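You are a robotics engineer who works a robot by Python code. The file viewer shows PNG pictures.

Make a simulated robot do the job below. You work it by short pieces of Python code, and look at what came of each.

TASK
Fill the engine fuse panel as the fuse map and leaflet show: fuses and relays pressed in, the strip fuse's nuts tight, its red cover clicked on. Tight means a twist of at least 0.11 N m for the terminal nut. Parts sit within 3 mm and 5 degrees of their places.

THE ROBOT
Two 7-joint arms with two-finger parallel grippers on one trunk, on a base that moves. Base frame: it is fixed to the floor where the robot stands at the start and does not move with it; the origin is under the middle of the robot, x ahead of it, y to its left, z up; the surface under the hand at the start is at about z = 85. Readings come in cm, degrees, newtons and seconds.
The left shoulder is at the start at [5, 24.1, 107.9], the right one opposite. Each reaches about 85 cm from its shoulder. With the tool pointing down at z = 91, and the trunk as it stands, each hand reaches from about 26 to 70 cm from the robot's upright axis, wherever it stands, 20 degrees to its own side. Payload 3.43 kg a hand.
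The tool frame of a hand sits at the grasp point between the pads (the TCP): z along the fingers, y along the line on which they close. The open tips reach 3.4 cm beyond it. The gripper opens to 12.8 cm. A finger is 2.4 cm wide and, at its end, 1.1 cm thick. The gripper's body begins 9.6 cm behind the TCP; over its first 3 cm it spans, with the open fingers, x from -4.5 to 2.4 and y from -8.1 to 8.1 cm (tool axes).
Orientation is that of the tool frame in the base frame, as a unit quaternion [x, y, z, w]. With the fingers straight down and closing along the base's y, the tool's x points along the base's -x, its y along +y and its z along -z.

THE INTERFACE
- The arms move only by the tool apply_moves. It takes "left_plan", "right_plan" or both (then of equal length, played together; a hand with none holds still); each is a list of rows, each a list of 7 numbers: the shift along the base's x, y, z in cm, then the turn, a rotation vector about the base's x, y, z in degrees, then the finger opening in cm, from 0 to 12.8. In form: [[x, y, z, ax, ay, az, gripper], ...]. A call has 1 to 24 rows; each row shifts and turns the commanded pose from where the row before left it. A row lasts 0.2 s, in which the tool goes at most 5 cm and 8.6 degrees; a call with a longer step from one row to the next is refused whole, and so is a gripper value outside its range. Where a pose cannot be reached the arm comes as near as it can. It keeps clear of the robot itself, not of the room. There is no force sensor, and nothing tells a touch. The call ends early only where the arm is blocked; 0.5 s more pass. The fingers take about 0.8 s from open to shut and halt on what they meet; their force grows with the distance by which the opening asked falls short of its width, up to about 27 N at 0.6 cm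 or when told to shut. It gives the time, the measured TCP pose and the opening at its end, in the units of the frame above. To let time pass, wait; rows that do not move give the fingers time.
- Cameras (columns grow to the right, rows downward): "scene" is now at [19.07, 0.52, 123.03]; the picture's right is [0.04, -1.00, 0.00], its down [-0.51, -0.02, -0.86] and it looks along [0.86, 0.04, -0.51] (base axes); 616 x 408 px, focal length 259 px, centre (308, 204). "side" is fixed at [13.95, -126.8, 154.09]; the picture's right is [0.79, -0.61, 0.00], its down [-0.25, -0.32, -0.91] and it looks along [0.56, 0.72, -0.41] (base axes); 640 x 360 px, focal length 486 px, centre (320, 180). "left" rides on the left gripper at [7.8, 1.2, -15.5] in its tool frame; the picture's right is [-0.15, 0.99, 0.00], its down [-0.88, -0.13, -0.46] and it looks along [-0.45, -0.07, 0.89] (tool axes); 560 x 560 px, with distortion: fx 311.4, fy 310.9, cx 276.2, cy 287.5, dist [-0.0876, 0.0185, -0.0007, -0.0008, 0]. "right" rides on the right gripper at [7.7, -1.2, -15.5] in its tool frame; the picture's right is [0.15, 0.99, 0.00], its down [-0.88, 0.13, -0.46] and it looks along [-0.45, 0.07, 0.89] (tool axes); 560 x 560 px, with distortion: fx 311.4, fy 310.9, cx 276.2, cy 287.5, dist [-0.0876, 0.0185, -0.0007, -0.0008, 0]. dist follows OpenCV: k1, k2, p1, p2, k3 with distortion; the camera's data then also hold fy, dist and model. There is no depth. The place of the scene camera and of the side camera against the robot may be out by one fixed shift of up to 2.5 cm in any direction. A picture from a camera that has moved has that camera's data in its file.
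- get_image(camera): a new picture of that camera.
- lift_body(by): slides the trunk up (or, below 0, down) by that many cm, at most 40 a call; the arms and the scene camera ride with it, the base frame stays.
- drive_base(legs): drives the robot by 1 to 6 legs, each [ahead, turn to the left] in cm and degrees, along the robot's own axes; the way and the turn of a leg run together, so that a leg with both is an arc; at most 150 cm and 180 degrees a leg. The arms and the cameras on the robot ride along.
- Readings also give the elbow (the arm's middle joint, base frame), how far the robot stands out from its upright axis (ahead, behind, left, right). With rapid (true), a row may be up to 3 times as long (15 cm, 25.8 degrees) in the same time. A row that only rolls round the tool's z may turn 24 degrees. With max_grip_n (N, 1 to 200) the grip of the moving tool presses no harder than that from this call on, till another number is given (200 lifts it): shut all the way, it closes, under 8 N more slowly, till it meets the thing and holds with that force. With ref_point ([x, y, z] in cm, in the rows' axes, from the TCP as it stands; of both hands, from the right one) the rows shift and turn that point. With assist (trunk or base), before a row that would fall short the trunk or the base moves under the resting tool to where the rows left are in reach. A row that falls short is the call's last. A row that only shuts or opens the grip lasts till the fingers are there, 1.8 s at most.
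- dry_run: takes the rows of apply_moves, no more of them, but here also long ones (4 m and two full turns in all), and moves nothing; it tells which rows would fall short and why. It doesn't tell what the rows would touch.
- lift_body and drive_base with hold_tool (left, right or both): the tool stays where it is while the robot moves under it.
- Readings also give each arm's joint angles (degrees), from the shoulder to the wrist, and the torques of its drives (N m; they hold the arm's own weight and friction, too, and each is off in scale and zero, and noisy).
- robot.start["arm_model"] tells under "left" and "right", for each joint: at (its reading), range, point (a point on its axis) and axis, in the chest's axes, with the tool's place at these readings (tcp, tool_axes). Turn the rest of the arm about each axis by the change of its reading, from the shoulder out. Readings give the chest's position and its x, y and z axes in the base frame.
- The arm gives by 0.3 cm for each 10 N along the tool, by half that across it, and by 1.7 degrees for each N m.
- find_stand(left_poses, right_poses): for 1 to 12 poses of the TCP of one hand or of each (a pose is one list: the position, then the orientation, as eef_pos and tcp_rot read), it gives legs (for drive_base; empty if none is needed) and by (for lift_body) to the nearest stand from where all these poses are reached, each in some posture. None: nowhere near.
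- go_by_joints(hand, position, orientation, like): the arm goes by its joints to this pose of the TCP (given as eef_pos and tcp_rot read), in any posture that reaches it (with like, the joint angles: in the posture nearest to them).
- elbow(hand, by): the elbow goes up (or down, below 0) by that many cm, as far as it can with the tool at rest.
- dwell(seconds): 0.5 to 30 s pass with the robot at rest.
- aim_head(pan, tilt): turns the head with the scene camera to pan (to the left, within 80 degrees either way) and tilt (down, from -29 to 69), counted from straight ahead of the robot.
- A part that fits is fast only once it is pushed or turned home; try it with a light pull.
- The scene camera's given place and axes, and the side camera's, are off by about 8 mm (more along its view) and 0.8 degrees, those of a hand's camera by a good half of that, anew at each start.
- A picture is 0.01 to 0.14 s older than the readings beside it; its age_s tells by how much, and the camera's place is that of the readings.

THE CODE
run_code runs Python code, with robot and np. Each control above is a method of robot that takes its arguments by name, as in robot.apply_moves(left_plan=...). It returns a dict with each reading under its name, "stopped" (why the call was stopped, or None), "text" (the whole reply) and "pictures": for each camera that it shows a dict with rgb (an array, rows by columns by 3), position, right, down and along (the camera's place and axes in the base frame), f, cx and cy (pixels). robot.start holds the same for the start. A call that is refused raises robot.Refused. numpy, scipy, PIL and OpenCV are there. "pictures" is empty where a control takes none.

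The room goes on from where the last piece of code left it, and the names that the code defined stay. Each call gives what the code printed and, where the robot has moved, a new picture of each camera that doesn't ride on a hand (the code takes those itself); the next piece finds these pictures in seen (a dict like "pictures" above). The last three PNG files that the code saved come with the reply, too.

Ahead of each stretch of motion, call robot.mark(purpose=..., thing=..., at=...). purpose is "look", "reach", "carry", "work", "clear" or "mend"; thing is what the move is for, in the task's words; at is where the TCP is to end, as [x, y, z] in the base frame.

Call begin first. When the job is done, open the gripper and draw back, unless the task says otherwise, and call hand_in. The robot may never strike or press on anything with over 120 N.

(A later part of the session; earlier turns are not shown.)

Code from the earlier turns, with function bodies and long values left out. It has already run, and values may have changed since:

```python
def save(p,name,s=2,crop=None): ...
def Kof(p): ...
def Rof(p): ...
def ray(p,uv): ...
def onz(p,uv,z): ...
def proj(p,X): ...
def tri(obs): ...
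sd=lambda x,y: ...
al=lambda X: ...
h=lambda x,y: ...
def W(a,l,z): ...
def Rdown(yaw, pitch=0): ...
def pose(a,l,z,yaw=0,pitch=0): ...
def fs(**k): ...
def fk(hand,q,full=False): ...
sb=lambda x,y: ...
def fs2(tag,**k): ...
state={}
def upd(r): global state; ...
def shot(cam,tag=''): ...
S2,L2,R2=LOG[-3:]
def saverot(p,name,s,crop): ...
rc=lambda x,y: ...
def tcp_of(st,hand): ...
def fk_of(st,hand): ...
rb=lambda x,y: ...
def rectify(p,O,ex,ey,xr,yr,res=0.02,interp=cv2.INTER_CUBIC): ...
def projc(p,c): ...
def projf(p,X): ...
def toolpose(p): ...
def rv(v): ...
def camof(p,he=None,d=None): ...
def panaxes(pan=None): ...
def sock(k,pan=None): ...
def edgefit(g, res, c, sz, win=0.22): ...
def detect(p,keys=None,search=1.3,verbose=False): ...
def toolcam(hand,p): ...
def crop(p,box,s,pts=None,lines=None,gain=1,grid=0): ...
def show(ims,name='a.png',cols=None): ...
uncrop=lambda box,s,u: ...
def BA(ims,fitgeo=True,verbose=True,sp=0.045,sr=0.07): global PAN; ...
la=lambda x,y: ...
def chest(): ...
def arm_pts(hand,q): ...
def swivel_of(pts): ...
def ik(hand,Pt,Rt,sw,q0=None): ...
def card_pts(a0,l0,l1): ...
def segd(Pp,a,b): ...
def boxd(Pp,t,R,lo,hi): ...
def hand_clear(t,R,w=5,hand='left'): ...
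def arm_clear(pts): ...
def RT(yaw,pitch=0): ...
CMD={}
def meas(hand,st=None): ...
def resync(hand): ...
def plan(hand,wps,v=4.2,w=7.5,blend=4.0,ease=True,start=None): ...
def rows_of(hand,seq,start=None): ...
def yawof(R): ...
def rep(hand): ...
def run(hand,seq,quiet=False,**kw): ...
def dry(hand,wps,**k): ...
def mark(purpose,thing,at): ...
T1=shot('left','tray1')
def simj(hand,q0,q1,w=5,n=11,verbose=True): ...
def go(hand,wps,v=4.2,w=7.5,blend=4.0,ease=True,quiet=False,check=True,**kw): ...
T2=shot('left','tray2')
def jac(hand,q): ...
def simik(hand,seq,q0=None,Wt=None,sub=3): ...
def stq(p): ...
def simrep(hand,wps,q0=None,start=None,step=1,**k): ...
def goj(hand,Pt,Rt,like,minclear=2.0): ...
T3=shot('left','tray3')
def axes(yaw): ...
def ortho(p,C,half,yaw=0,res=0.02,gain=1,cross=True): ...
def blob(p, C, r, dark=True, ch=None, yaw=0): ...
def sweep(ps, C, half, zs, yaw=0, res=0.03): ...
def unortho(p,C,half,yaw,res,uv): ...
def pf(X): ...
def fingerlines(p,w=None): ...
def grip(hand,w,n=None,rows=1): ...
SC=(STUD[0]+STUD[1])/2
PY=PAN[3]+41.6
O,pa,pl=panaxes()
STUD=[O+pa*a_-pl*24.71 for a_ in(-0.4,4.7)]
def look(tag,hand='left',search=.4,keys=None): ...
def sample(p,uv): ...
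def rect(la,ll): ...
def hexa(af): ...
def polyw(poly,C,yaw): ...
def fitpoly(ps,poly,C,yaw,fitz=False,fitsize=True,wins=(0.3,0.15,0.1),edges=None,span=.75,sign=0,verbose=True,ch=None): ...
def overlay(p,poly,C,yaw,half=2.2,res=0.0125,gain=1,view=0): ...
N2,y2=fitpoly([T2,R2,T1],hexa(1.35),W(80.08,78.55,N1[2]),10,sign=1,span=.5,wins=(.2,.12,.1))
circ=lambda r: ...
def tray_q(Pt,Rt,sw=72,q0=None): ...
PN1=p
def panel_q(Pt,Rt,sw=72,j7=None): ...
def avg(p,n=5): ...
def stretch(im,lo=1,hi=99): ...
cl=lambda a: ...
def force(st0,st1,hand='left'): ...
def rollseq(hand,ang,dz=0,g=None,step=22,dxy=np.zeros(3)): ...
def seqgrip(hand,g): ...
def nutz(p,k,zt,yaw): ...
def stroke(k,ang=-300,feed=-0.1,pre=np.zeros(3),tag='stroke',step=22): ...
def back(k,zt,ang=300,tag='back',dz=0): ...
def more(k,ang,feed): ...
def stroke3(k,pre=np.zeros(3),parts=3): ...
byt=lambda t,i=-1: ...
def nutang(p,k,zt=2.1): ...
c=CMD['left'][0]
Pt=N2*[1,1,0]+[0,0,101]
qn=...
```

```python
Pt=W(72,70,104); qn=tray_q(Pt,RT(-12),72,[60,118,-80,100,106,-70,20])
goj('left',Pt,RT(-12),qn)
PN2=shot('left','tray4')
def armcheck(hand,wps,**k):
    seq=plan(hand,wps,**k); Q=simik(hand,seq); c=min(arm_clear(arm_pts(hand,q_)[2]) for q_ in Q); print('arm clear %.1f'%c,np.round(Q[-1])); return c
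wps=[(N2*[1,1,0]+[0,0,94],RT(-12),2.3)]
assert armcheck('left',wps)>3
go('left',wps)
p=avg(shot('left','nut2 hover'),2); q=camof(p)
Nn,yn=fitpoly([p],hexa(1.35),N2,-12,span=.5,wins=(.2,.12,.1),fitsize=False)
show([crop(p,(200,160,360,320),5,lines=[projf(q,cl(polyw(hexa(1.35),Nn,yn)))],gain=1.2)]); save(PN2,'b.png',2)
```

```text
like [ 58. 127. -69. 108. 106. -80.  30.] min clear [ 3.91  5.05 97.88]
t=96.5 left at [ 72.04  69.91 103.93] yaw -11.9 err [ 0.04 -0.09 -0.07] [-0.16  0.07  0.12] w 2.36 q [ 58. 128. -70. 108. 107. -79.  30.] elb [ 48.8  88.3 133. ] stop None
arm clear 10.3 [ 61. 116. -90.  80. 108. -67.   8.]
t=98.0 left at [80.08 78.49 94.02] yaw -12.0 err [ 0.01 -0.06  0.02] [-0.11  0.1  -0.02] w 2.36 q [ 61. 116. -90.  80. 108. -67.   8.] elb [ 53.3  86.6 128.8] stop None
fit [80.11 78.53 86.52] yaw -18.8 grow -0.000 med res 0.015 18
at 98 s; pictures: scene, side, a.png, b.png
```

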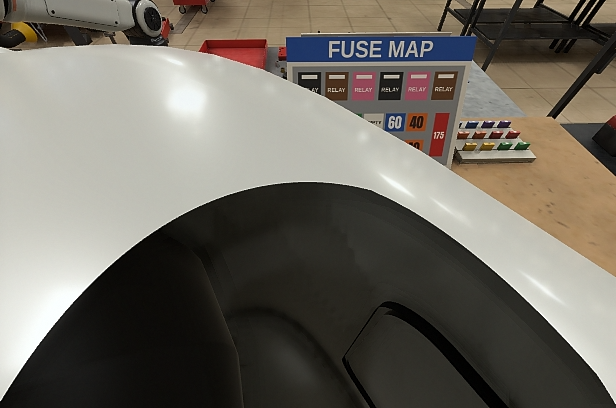

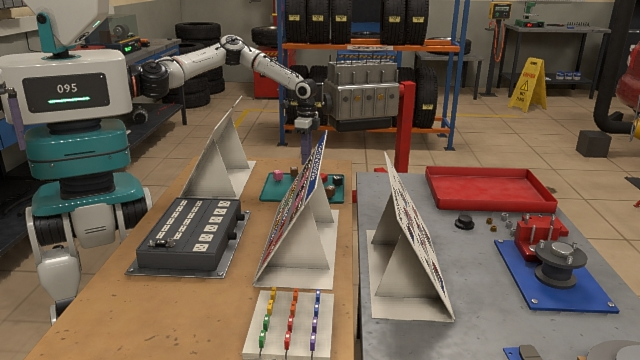

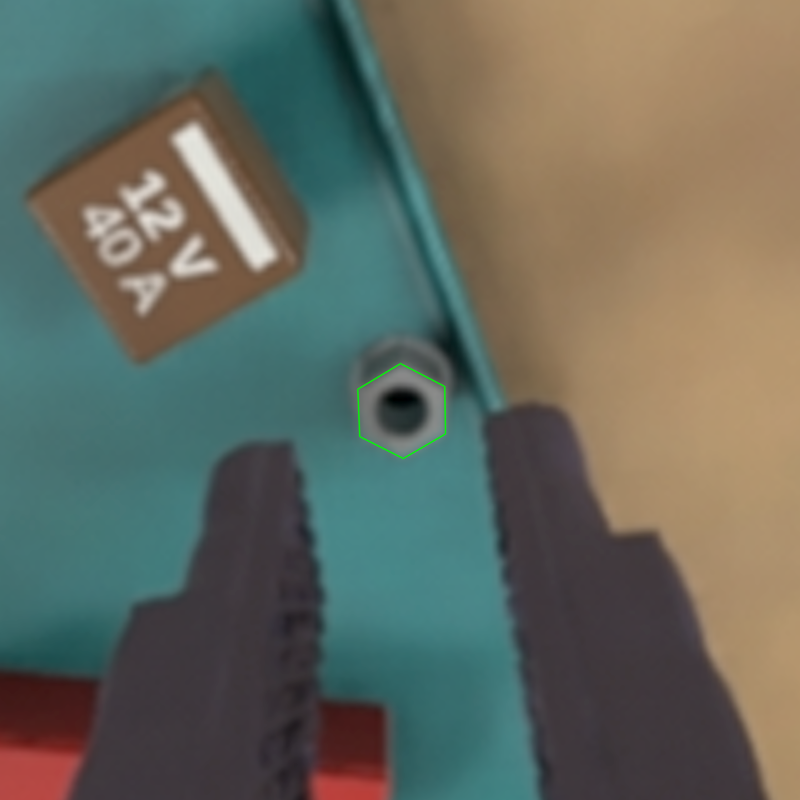

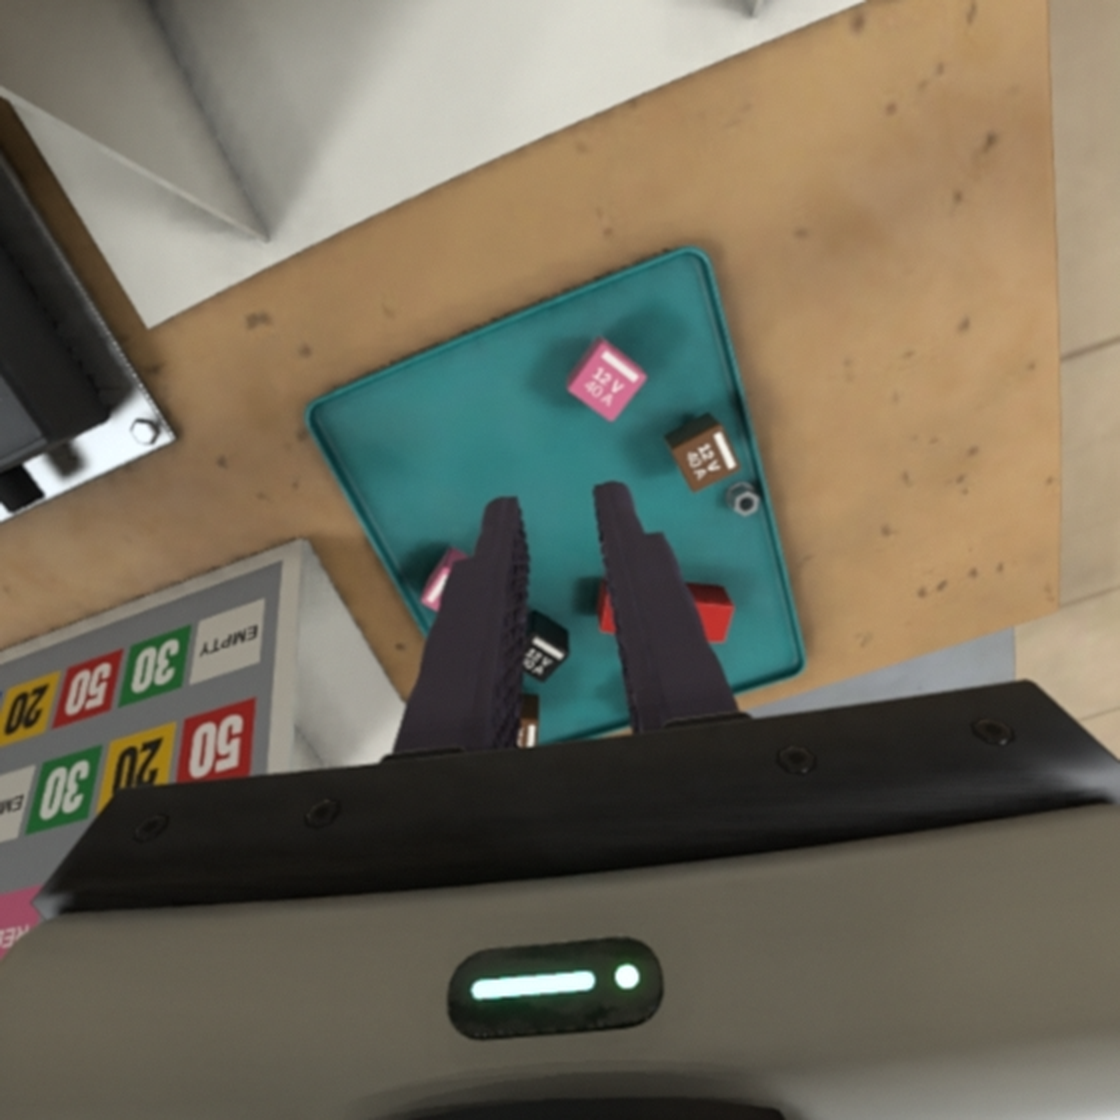

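```python
G=CMD['left'][0]+(Nn-q['t']); G[2]=89.35
go('left',[(G+[0,0,2.5],RT(yn),2.2,2),(G,None,None,1.3)],blend=1)
p=avg(shot('left','nut2 pre'),2); q=camof(p)
Nq,yq=fitpoly([p],hexa(1.35),Nn,yn,span=.5,wins=(.2,.12,.1),fitsize=False)
nt=q['R'].T@(Nq-q['t']); print('nut in tool',nt,yq-yawof(q['R']))
i1=crop(p,(245,220,315,300),7,lines=[projf(q,cl(polyw(hexa(1.35),Nq,yq)))],gain=1.4)
assert np.abs(nt[:2]).max()<0.2
grip('left',0,18)
mark('carry','terminal nut',STUD[0]+[0,0,5.3])
wps=[(G+[0,0,6],None,0),(W(72.5,68,103.5),RT(10),0)]
assert armcheck('left',wps)>3
go('left',wps)
p=avg(shot('left','nut2 held'),3); q=camof(p)
Nq,yq=fitpoly([p],hexa(1.35),q['t']+q['R']@[0,0,nt[2]],yawof(q['R']),span=.5,wins=(.15,.1),fitsize=False,edges=[0,2,3,5])
nt2=q['R'].T@(Nq-q['t']); print('nut in tool',nt2,yq-yawof(q['R']))
show([i1,crop(p,(245,220,315,300),7,lines=[projf(q,cl(polyw(hexa(1.35),Nq,yq)))],gain=1.4)])
```

```text
t=99.2 left at [80.16 78.45 89.57] yaw -18.7 err [ 0.04 -0.16  0.22] [-0.01  0.12  0.12] w 2.23 q [ 62. 112. -98.  78. 110. -60.   0.] elb [ 54.4  85.5 127.6] stop None
fit [80.18 78.55 86.52] yaw -20.0 grow -0.000 med res 0.014 18
nut in tool [-0.01  0.15  3.05] -1.3026240698537954
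grip 1.23 t 100.4 None
arm clear 9.5 [ 54. 125. -67. 108. 107. -77.  55.]
t=102.3 left at [ 72.4   67.97 103.53] yaw 10.0 err [-0.1  -0.03  0.03] [-0.06 -0.14  0.02] w 1.23 q [ 55. 125. -67. 108. 107. -78.  55.] elb [ 49.9  87.4 133.2] stop None
fit [ 72.38  67.93 100.5 ] yaw 10.6 grow -0.000 med res 0.035 12
nut in tool [-0.01  0.01  3.05] 0.5831199683996093
at 102 s; pictures: scene, side, a.png
```

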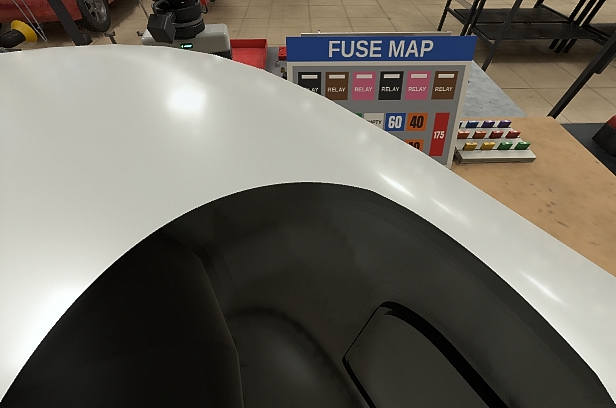

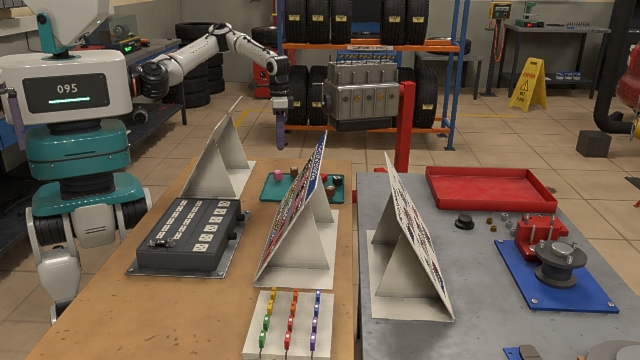

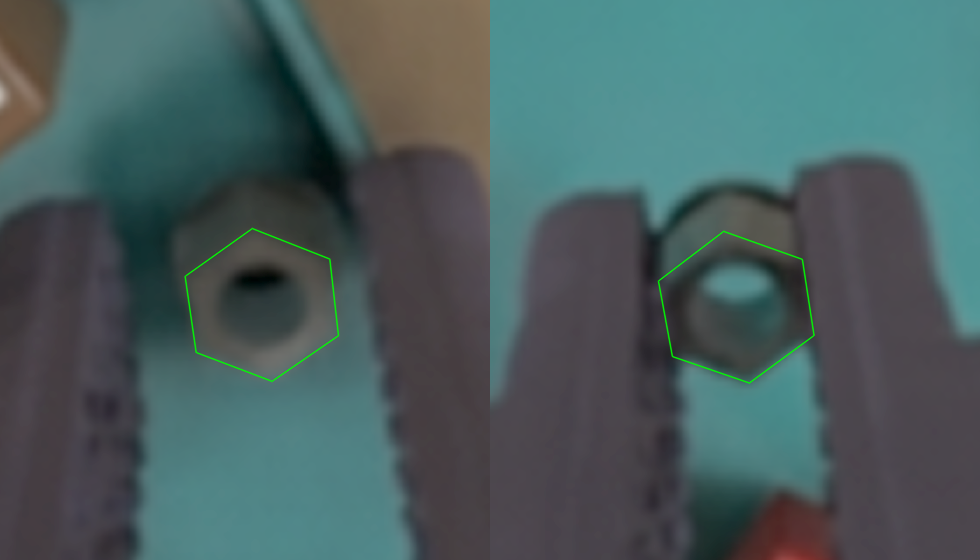

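```python
Pt=STUD[0]+pl*1+pa*2+[0,0,16.5]; qs=panel_q(Pt,RT(50)); print(qs)
goj('left',Pt,RT(50),qs)
go('left',[(STUD[0]+[0,0,6.75],RT(50),0)])
p=avg(look('nut2 hover stud'),3); q=camof(p); PH=p
Nq=q['t']+q['R']@[-0.01,0.0,3.05]
print('vs stud',pf(Nq)-pf(STUD[0]))
show([crop(p,(225,195,335,315),7,lines=[projf(q,cl(polyw(hexa(1.35),Nq,50)))],pts=projf(q,[STUD[0]+[0,0,1.63]]),gain=1.4)])
```

```text
[ 112.16   30.13 -108.27   89.06  109.26  -83.98  164.69]
like [ 112.   30. -108.   89.  109.  -84.  165.] min clear [ 4.59  5.19 97.15]
t=105.8 left at [ 47.95  19.56 106.7 ] yaw 50.0 err [-0.12 -0.04 -0.04] [0.01 0.17 0.02] w 1.23 q [ 109.   31. -104.   89.  107.  -87.  165.] elb [ 59.4  47.5 131.5] stop None
t=106.9 left at [46.07 18.54 96.87] yaw 49.9 err [-0.   -0.05 -0.12] [-0.01  0.19 -0.06] w 1.23 q [ 100.   28. -109.   90.  100.  -76.  169.] elb [ 58.7  45.2 127.1] stop None
nut2 hover stud n 3 rms 0.03 d [-0.03  0.01 -0.02  0.04  0.03 -0.09] tool-cmd [-0.03 -0.08 -0.13]
vs stud [-0.04 -0.08  3.57]
at 107 s; pictures: scene, side, a.png
```

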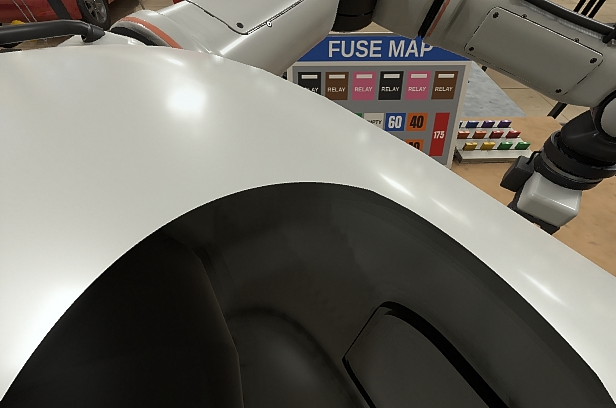

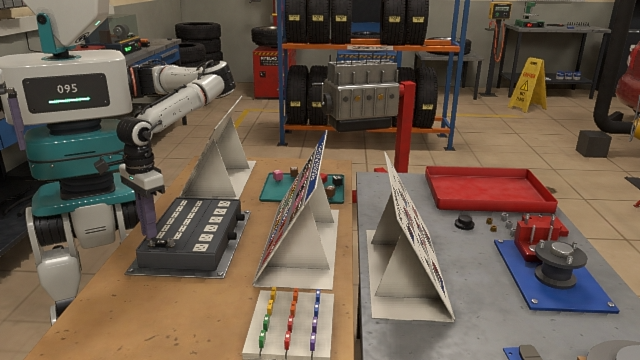

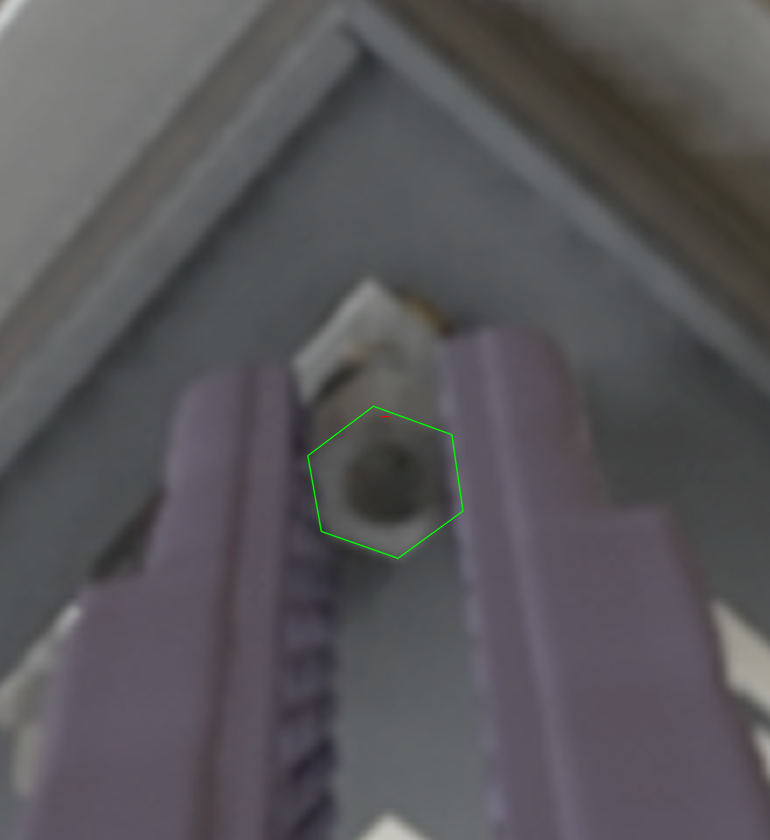

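```python
mark('work','terminal nut',STUD[0]+[0,0,5.1])
c=CMD['left'][0]+pl*0.07+pa*0.04
go('left',[(c+[0,0,-.25],None,None,.3),(c+[0,0,-1.27],None,None,.3)],blend=.1,max_grip_n=200)
p=look('nut2 on'); q=camof(p); print('tool',pf(q['t'])-pf(STUD[0]),force(PH['st'],p['st']))
show([crop(PH,(245,215,315,295),7,gain=1.4),crop(avg(p,3),(245,215,315,295),7,gain=1.4)])
```

```text
t=108.2 left at [46.13 18.66 95.86] yaw 49.9 err [0.02 0.   0.14] [-0.03  0.18 -0.06] w 1.19 q [  99.   28. -109.   90.   98.  -75.  169.] elb [ 58.8  45.1 126.4] stop None
nut2 on n 2 rms 0.02 d [-0.09 -0.01 -0.01  0.04  0.02 -0.08] tool-cmd [-0.04 -0.09  0.09]
tool [ 0.   -0.02  5.57] (array([ 0.21, -0.4 ,  1.96]), array([-0.73, -1.45, -0.89, -0.42,  0.15, -0.15, -0.08]))
at 108 s; pictures: scene, side, a.png
```

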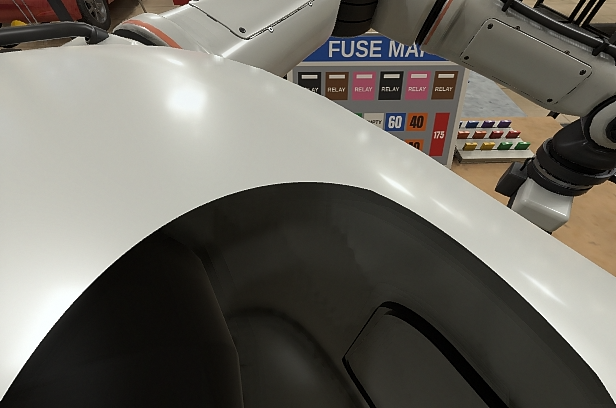

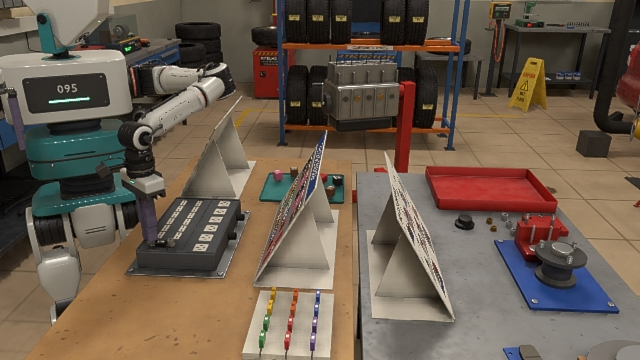

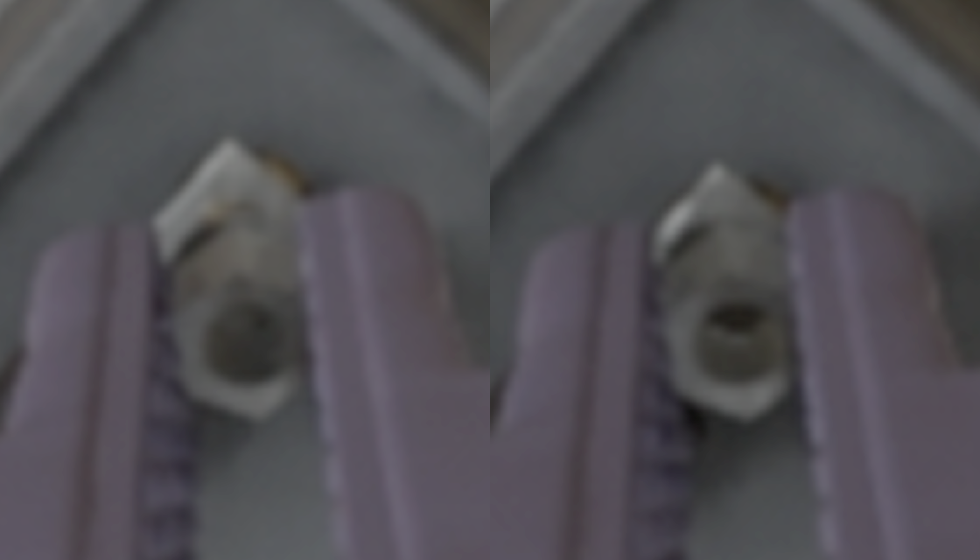

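```python
run('left',rollseq('left',-300,-0.15))
p=look('nut2 s1'); q=camof(p); print('tool',pf(q['t'])-pf(STUD[0]),force(PH['st'],p['st']))
i1=crop(avg(p,2),(245,215,315,295),6,gain=1.4)
p,i2=back(0,2.48,dz=0.1); show([i1,i2])
```

```text
t=111.4 left at [46.13 18.59 95.75] yaw 109.8 err [ 0.02 -0.07  0.17] [-0.05  0.13 -0.16] w 1.19 q [  94.   29. -101.   90.   94.  -81. -130.] elb [ 59.1  45.  124.2] stop None
nut2 s1 n 5 rms 0.03 d [-0.02 -0.04  0.02  0.    0.04  0.05] tool-cmd [-0.03 -0.09  0.16]
tool [ 0.01 -0.02  5.49] (array([ 0.84, -1.1 ,  1.37]), array([-0.99, -0.24, -0.53,  0.75,  0.23, -0.13, -0.08]))
t=115.1 left at [46.12 18.61 95.65] yaw 50.3 err [ 0.01 -0.05 -0.02] [-0.2  -0.15  0.31] w 2.23 q [  99.   28. -109.   90.   98.  -75.  170.] elb [ 58.9  44.9 126.5] stop None
back n 2 rms 0.02 d [-0.04 -0.    0.04  0.   -0.   -0.04] tool-cmd [-0.02 -0.03 -0.04]
tool [0.02 0.04 5.39]
nut top [-0.01  0.01  2.52] yaw 50.6
at 115 s; pictures: scene, side, a.png
```

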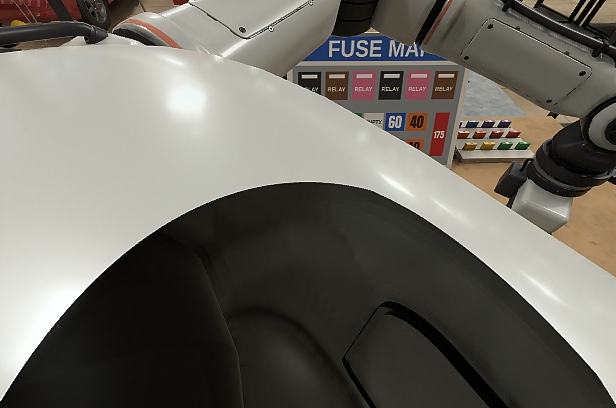

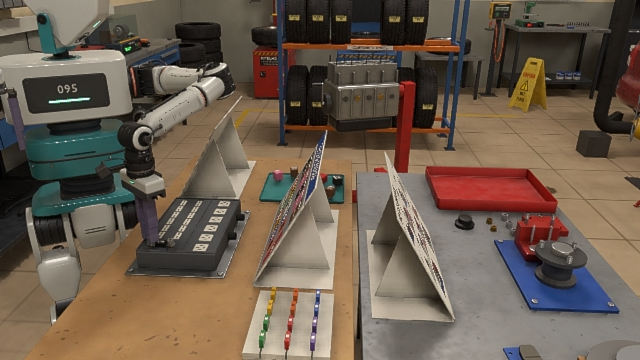

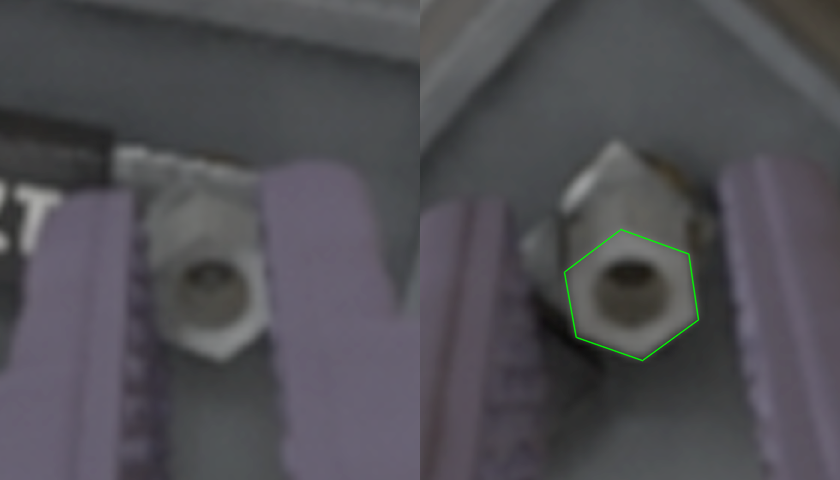

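```python
ims=[]
for i,zt in enumerate((2.41,2.31,2.2)):
    p=stroke(0,feed=-0.085)
    if state['left_width']>1.27: print('stopped turning'); break
    zc=pf(camof(p)['t'])[2]
    p,i2=back(0,zt,dz=max(0,5.13-zc)); ims.append(i2)
    if np.linalg.norm((camof(p)['t']-STUD[0])[:2])>0.25: print('off'); break
show(ims)
```

```text
t=119.0 left at [46.01 18.55 95.62] yaw 109.7 err [-0.1  -0.1   0.03] [-0.13  0.04 -0.31] w 1.19 q [  94.   29. -101.   90.   93.  -81. -130.] elb [ 59.3  45.1 123.8] stop None
stroke n 5 rms 0.05 d [ 0.04 -0.02 -0.03  0.01  0.07  0.08] tool-cmd [-0.03 -0.08  0.02]
tool [ 0.01 -0.01  5.36] (array([-0.64, -0.84,  1.02]), array([-0.49, -0.61, -0.64,  0.28, -0.19, -0.34,  0.03]))
t=122.7 left at [46.18 18.61 95.52] yaw 50.1 err [ 0.07 -0.05 -0.07] [-0.09  0.05  0.11] w 2.21 q [  98.   28. -109.   90.   98.  -75.  170.] elb [ 59.   44.7 126.3] stop None
back n 2 rms 0.00 d [-0.04  0.06 -0.04  0.02  0.02  0.01] tool-cmd [ 0.   -0.   -0.13]
tool [0.04 0.07 5.21]
nut top [-0.    0.01  2.41] yaw 49.2
t=126.7 left at [46.03 18.66 95.44] yaw 109.7 err [-0.08  0.   -0.06] [ 0.08  0.   -0.25] w 1.22 q [  92.   29. -101.   90.   92.  -80. -130.] elb [ 59.3  45.3 124.1] stop None
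stroke n 5 rms 0.03 d [ 0.01 -0.05 -0.02  0.05  0.04 -0.03] tool-cmd [-0.06 -0.01 -0.11]
tool [-0.02  0.06  5.15] (array([-2.53,  1.99, -0.8 ]), array([ 0.82,  0.48,  0.58, -0.61, -0.92,  0.03, -0.03]))
t=130.4 left at [46.06 18.71 95.43] yaw 50.2 err [-0.06  0.05 -0.07] [-0.18  0.15  0.19] w 2.23 q [  99.   28. -109.   90.   98.  -75.  170.] elb [ 59.   45.  126.3] stop None
back n 2 rms 0.01 d [-0.02 -0.05 -0.01  0.01  0.01 -0.04] tool-cmd [-0.03  0.03 -0.15]
tool [0.01 0.1  5.11]
nut top [-0.01  0.01  2.31] yaw 50.3
t=134.2 left at [45.95 18.81 95.38] yaw 110.0 err [-0.16  0.15 -0.04] [-0.1   0.19 -0.01] w 1.21 q [  94.   29. -102.   90.   94.  -80. -130.] elb [ 59.2  45.4 124. ] stop None
stroke n 5 rms 0.04 d [-0.01 -0.11 -0.04  0.07  0.04 -0.02] tool-cmd [-0.05  0.   -0.13]
tool [-0.01  0.07  5.04] (array([-2.36, -0.4 , -1.49]), array([ 0.73,  0.36,  0.09, -0.65, -0.51, -0.44,  0.03]))
t=137.7 left at [46.11 18.61 95.42] yaw 50.2 err [-0.   -0.04 -0.09] [0.16 0.03 0.21] w 2.22 q [  99.   27. -109.   89.   98.  -76.  170.] elb [ 59.   45.1 126.3] stop None
back n 2 rms 0.02 d [-0.01  0.01 -0.02  0.04  0.01 -0.04] tool-cmd [-0.03 -0.02 -0.14]
tool [0.01 0.06 5.12]
nut top [-0.01  0.01  2.2 ] yaw 51.0
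at 138 s; pictures: scene, side, a.png
```

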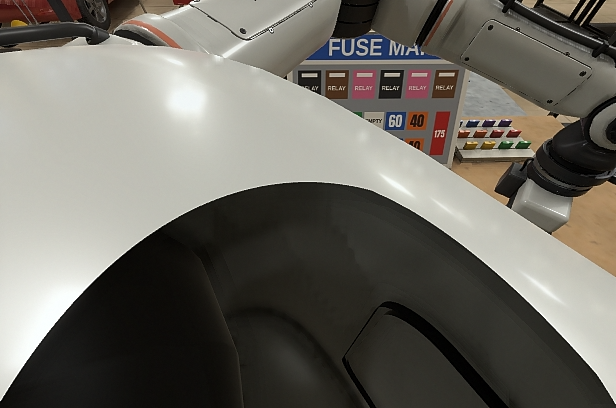

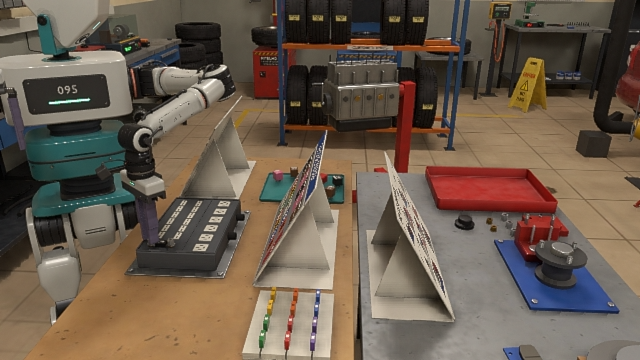

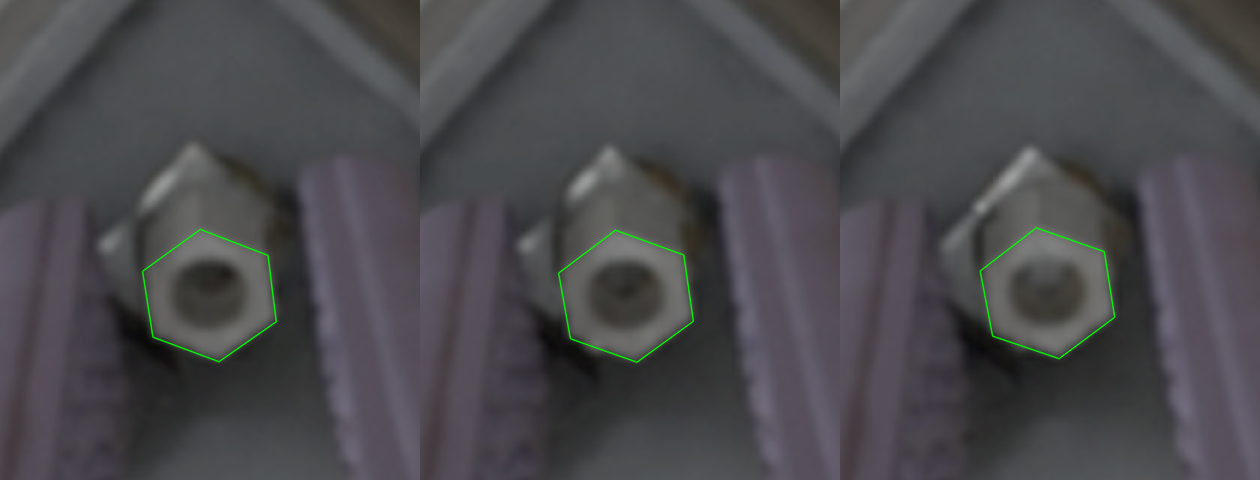

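```python
p=stroke(0,ang=-220,feed=-0.06,pre=-pl*0.04)
print('w',state['left_width'],'t7',state['left_joint torques'][6])
tot=220
while tot<325 and state['left_width']<1.26 and state['left_joint torques'][6]>-0.25:
    more(0,-14,-0.004); tot+=14
p=avg(look('tight2'),3); print(tot,nutang(p,0),'hand',yawof(camof(p)['R'])%60,state['left_joint torques'])
show([crop(p,(245,215,315,295),7,gain=1.4)])
```

```text
t=141.4 left at [46.06 18.6  95.26] yaw -169.8 err [-0.05 -0.02 -0.18] [0.1  0.12 0.24] w 1.22 q [  95.   28. -103.   89.   94.  -79.  -50.] elb [ 59.2  45.1 124.4] stop None
stroke n 7 rms 0.03 d [ 0.05 -0.04  0.04 -0.01  0.   -0.03] tool-cmd [ 0.   -0.02 -0.16]
tool [0.04 0.01 5.05] (array([-2.54, -1.11, -5.74]), array([ 2.66,  0.74,  1.08, -0.79, -0.4 , -0.57, -0.07]))
w 1.22 t7 -0.12
yaw 176 w 1.22 t7 -0.15 j7 -64.1
yaw 162 w 1.22 t7 -0.19 j7 -77.9
yaw 148 w 1.26 t7 -0.31 j7 -91.3
tight2 n 12 rms 0.02 d [-0.   -0.01  0.    0.03  0.08  0.39] tool-cmd [ 0.05 -0.06 -0.14]
262 (np.float64(36.05211875543471), array([ 0.02, -0.02,  2.1 ])) hand 28.828422377437505 [11.75, 1.71, 6.26, -0.96, -0.61, -0.75, -0.31]
at 143 s; pictures: scene, side, a.png
```

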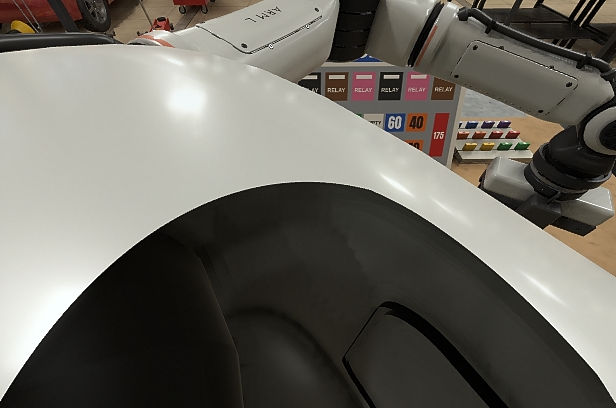

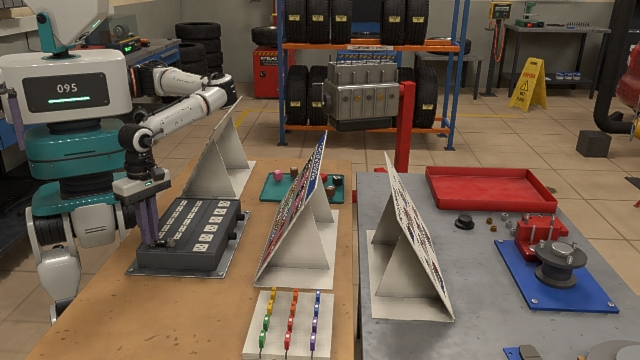

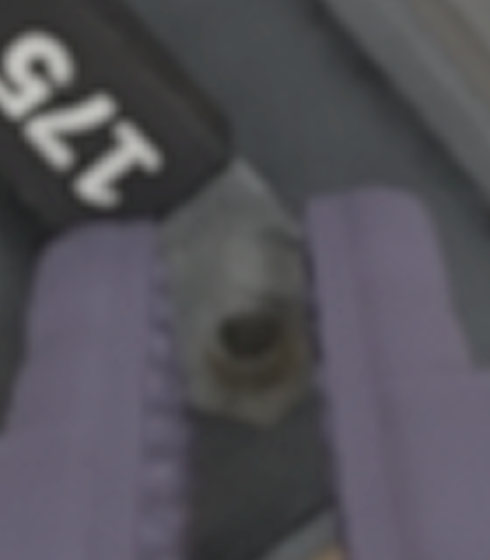

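```python
more(0,-6,0); p=avg(look('tight2b'),3); print(nutang(p,0),'hand',yawof(camof(p)['R'])%60)
mark('clear','terminal nut',W(49,20,107))
grip('left',2.4)
c=CMD['left'][0]
go('left',[(c+[0,0,2.0],None,2.4,2),(W(49,20,107),RT(185),3.8)],blend=1)
PT=avg(look('nuts done'),3)
Cc=W(85.08,72.11,87.76)
show([ortho(x,Cc,(5,5),0,0.025,gain=1.2) for x in (T1,T2,PN1,T3)],'a.png')
show([ortho(PT,SC+[0,0,1],(3.5,5.5),PY,0.015,gain=1.3)],'b.png')
```

```text
yaw 142 w 1.29 t7 -0.36 j7 -97.1
tight2b n 10 rms 0.02 d [ 0.06  0.01 -0.05 -0.01  0.08  0.13] tool-cmd [ 0.08 -0.09 -0.13]
(np.float64(28.19371810435134), array([-0.03, -0.05,  2.1 ])) hand 22.754444957421867
grip 2.41 t 145.0 None
t=147.4 left at [ 49.05  19.93 106.96] yaw -175.0 err [ 0.05 -0.07 -0.04] [-0.18  0.14 -0.04] w 4.15 q [106.  33. -98.  89. 103. -91. -60.] elb [ 60.2  48.1 129.7] stop None
nuts done n 18 rms 0.03 d [ 0.09 -0.02  0.01 -0.07 -0.05 -0.06] tool-cmd [ 0.11 -0.01 -0.09]
at 147 s; pictures: scene, side, a.png, b.png
```

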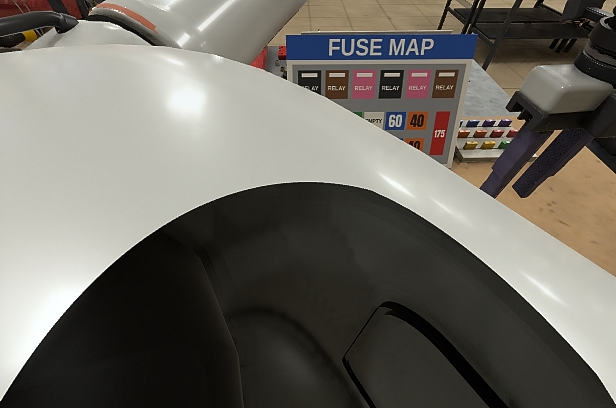

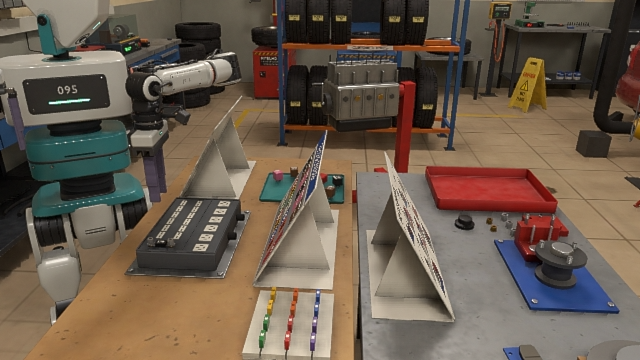

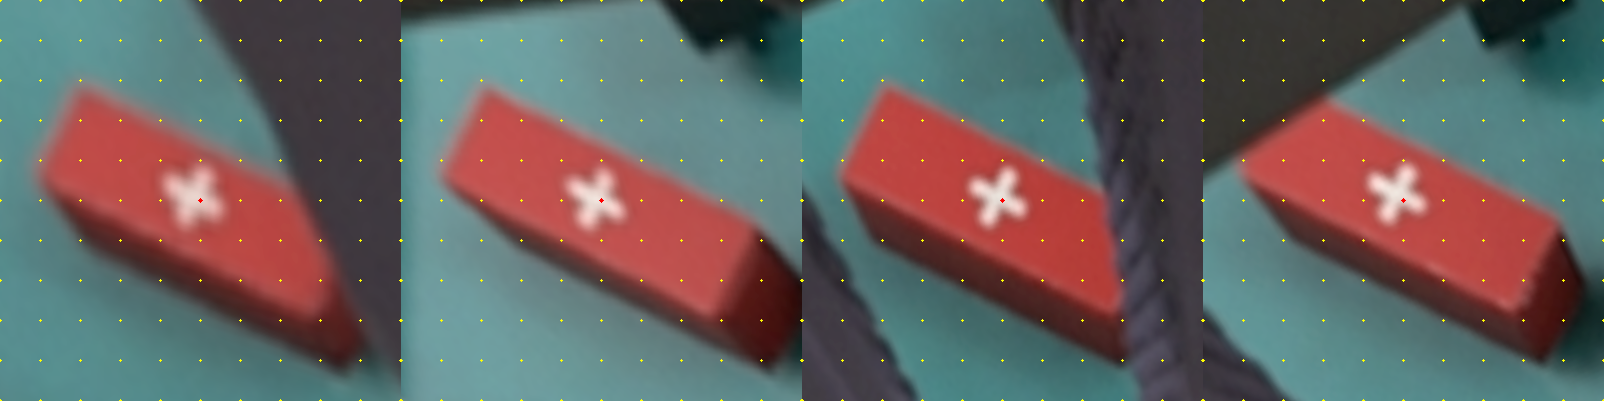

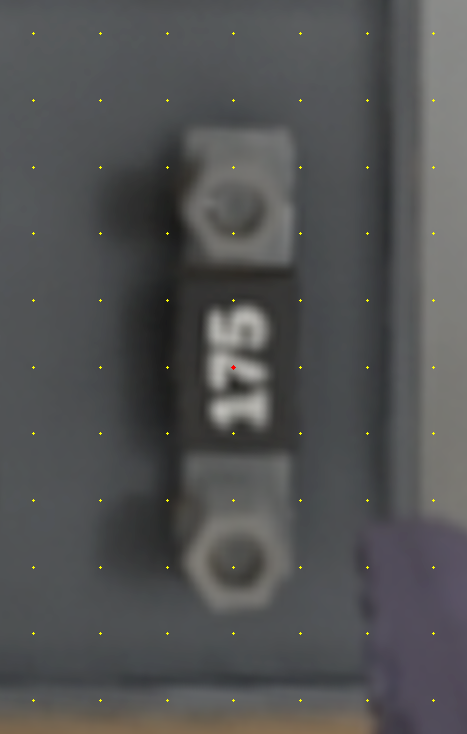

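```python
Cc,yc=fitpoly([T2,PN1,R2],rect(7.7,2.5),W(85.1,72.2,87.76),63,fitz=True,ch=[1,-.5,-.5],wins=(.25,.15,.1))
mark('reach','red cover',Cc+[0,0,2.1])
best=None
for a_,l_,z_,y_ in [(72,66,104,63),(73,68,105,63),(72,66,104,40),(74,68,106,50)]:
    qn=tray_q(W(a_,l_,z_),RT(y_),72,[60,118,-80,100,106,-70,50+y_]); m=simj('left',state['left_joint angles'],qn,4,21,False); print(a_,l_,z_,y_,np.round(qn),m)
```

```text
fit [84.94 72.1  87.91] yaw 63.2 grow 0.092 med res 0.005 278
72 66 104 63 [ 54. 124. -64. 109. 107. -80. 111.] [ 4.51  4.59 98.12]
73 68 105 63 [ 54. 125. -64. 106. 108. -81. 107.] [ 5.36  4.65 98.27]
72 66 104 40 [ 54. 124. -64. 109. 107. -80.  88.] [ 5.07  4.59 98.12]
74 68 106 50 [ 52. 124. -61. 103. 109. -82.  92.] [ 4.98  4.54 98.44]
at 147 s; pictures: none, as the robot has not moved
```

```python
Pt=W(74,68,105); qn=tray_q(Pt,RT(63),70,[54,125,-64,106,108,-81,107])
goj('left',Pt,RT(63),qn)
PC0=shot('left','tray5')
wps=[(Cc*[1,1,0]+[0,0,94.5],RT(yc),4.2)]
assert armcheck('left',wps)>3
go('left',wps)
p=avg(shot('left','cover hover'),2); q=camof(p); PC1=p
Cn,yn=fitpoly([p],rect(7.8,2.6),Cc,yc,wins=(.25,.15,.1))
Cm,ym=fitpoly([p,PC0,T2,PN1,R2],rect(7.8,2.6),Cc,yc,fitz=True,wins=(.15,.1))
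show([crop(p,(190,130,370,350),4,lines=[projf(q,cl(polyw(rect(7.8,2.6),Cn,yn)))],gain=1.2)]); save(PC0,'b.png',2)
```

```text
like [ 51. 124. -62. 103. 109. -80. 105.] min clear [ 4.99  4.45 97.64]
t=151.3 left at [ 73.96  68.09 104.93] yaw 63.3 err [-0.04  0.09 -0.07] [0.06 0.07 0.26] w 3.87 q [ 50. 125. -62. 103. 110. -79. 105.] elb [ 51.2  86.6 133.5] stop None
arm clear 8.7 [ 48. 105. -73.  70. 108. -71.  87.]
t=153.0 left at [84.97 72.02 94.57] yaw 63.4 err [ 0.04 -0.08  0.07] [0.22 0.1  0.16] w 4.54 q [ 47. 105. -72.  70. 108. -72.  87.] elb [ 58.3  81.7 127.2] stop None
fit [85.16 72.1  87.91] yaw 63.0 grow -0.001 med res 0.013 99
fit [85.08 72.2  87.71] yaw 63.3 grow 0.008 med res 0.012 389
at 153 s; pictures: scene, side, a.png, b.png
```

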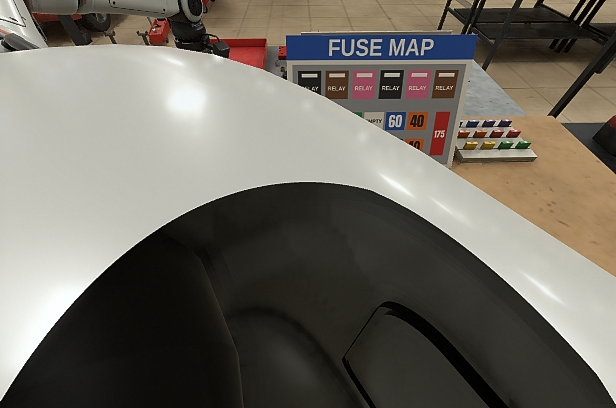

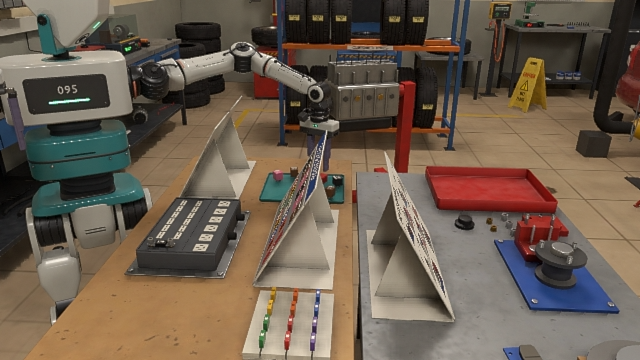

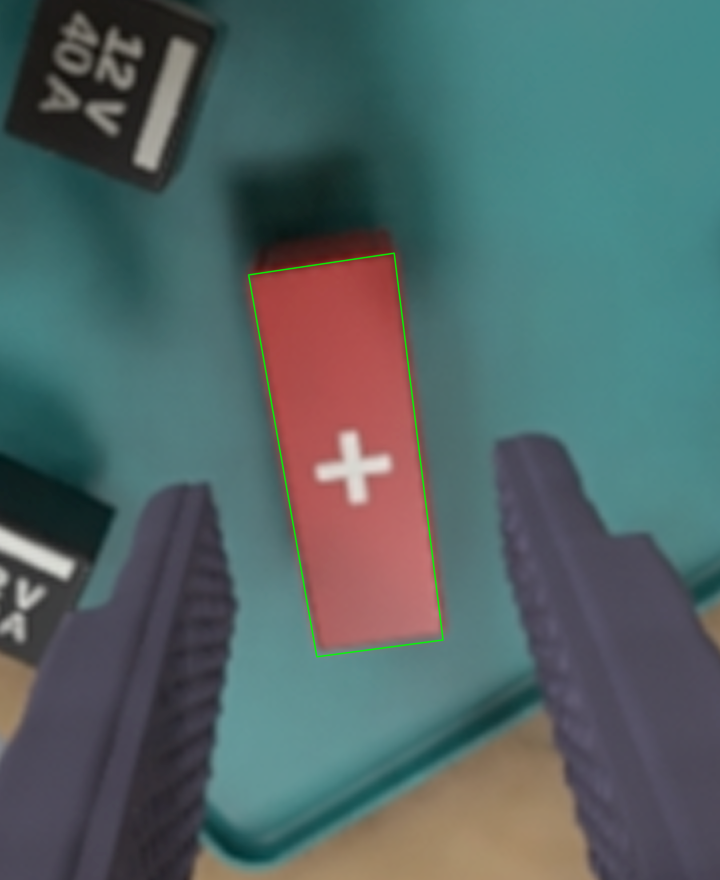

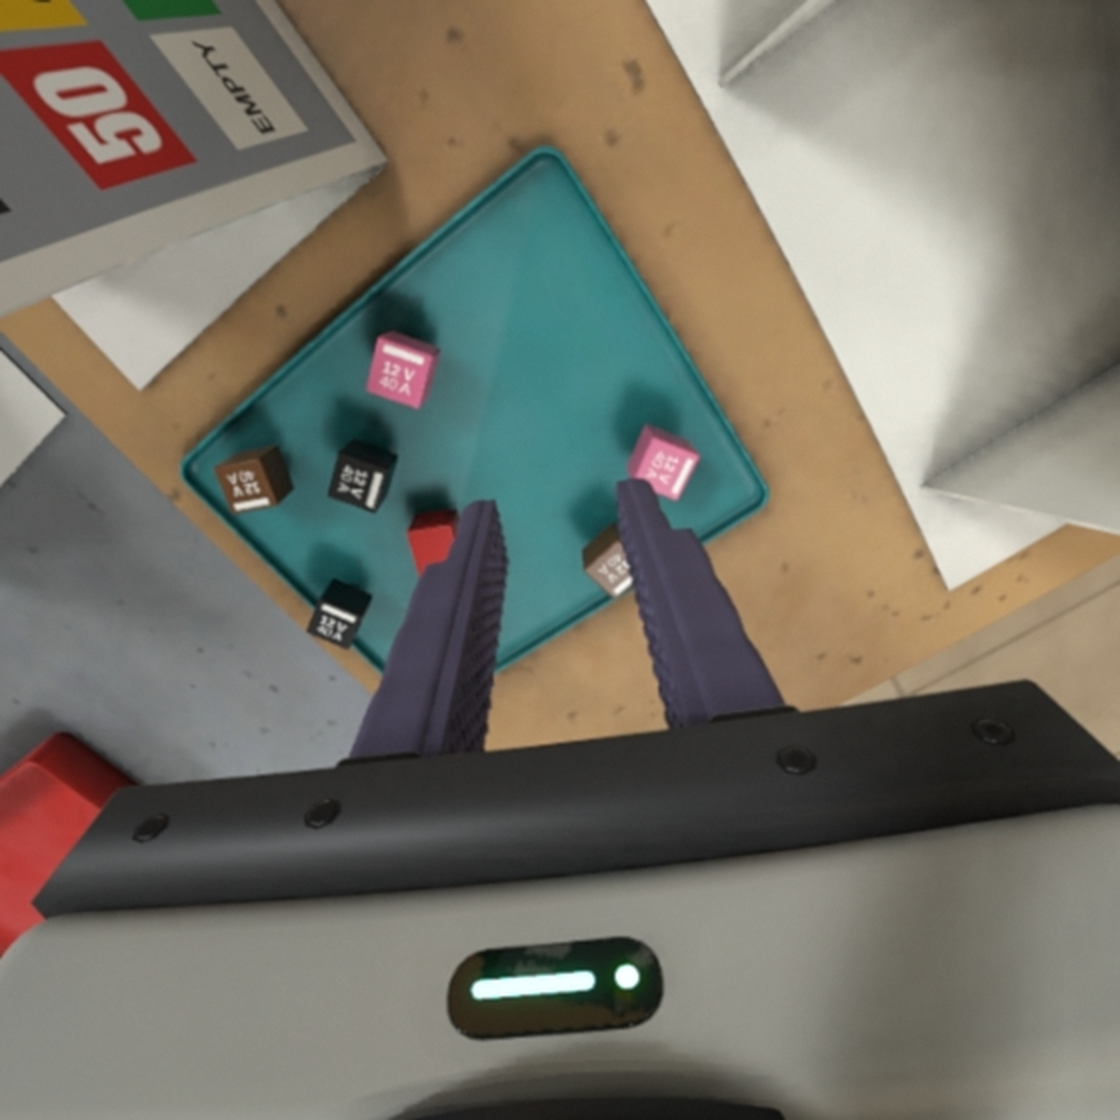

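```python
X,e=tri([(camof(x),blob(x,Cm,0.95,dark=False)) for x in (PC1,T2,PN1,R2,T3)]); print(al(X),e)
Cz=X[2]; Cn=onz(q,blob(PC1,Cm,0.95,dark=False),Cz); print(al(Cn))
G=CMD['left'][0]+(Cn-q['t']); G[2]=Cz+1.9
go('left',[(G+[0,0,2.8],RT(63.1),3.9,2),(G,None,None,1.5)],blend=1)
p=avg(shot('left','cover pre'),2); q=camof(p)
Cq=onz(q,blob(p,Cn,0.95,dark=False),Cz); ct=q['R'].T@(Cq-q['t']); print('cover in tool',ct)
assert np.abs(ct[:2]).max()<0.3
grip('left',0,200)
mark('carry','red cover',SC+[0,0,4.6])
wps=[(G+[0,0,7],None,0),(W(73,67,104.5),RT(45),0)]
assert armcheck('left',wps)>3
go('left',wps)
p=avg(shot('left','cover held'),3); q=camof(p); PCH=p
Cq=onz(q,blob(p,q['t']+q['R']@ct,0.95,dark=False),q['t'][2]-ct[2]); ct2=q['R'].T@(Cq-q['t']); print('cover in tool',ct2)
Cf,yf=fitpoly([p],rect(7.8,2.6),Cq,yawof(q['R']),wins=(.2,.1)); print(q['R'].T@(Cf-q['t']),yf-yawof(q['R']))
show([crop(byt('cover pre'),(215,170,345,360),4,gain=1.3),crop(p,(215,170,345,360),4,lines=[projf(q,cl(polyw(rect(7.8,2.6),Cf,yf)))],gain=1.3)])
```

```text
[85.12 72.2  87.83] [1.0, 0.4, 0.1, 0.1, 0.7]
[85.14 72.12 87.83]
t=154.5 left at [85.09 72.35 89.69] yaw 63.3 err [ 0.03  0.12 -0.04] [ 0.25 -0.22  0.18] w 3.91 q [ 46. 101. -79.  68. 111. -64.  86.] elb [ 58.9  80.9 125.8] stop None
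cover in tool [ 0.09 -0.08  1.84]
grip 2.61 t 155.1 None
arm clear 8.1 [ 51. 124. -63. 106. 109. -79.  90.]
t=157.0 left at [ 73.02  67.11 104.53] yaw 44.7 err [0.02 0.11 0.03] [-0.22 -0.09 -0.29] w 2.61 q [ 52. 124. -64. 106. 108. -78.  90.] elb [ 50.8  86.3 133.4] stop None
cover in tool [0.05 0.01 1.84]
fit [ 72.98  67.03 102.67] yaw 45.2 grow 0.012 med res 0.015 103
[0.15 0.01 1.84] 0.48291348525831523
at 157 s; pictures: scene, side, a.png
```

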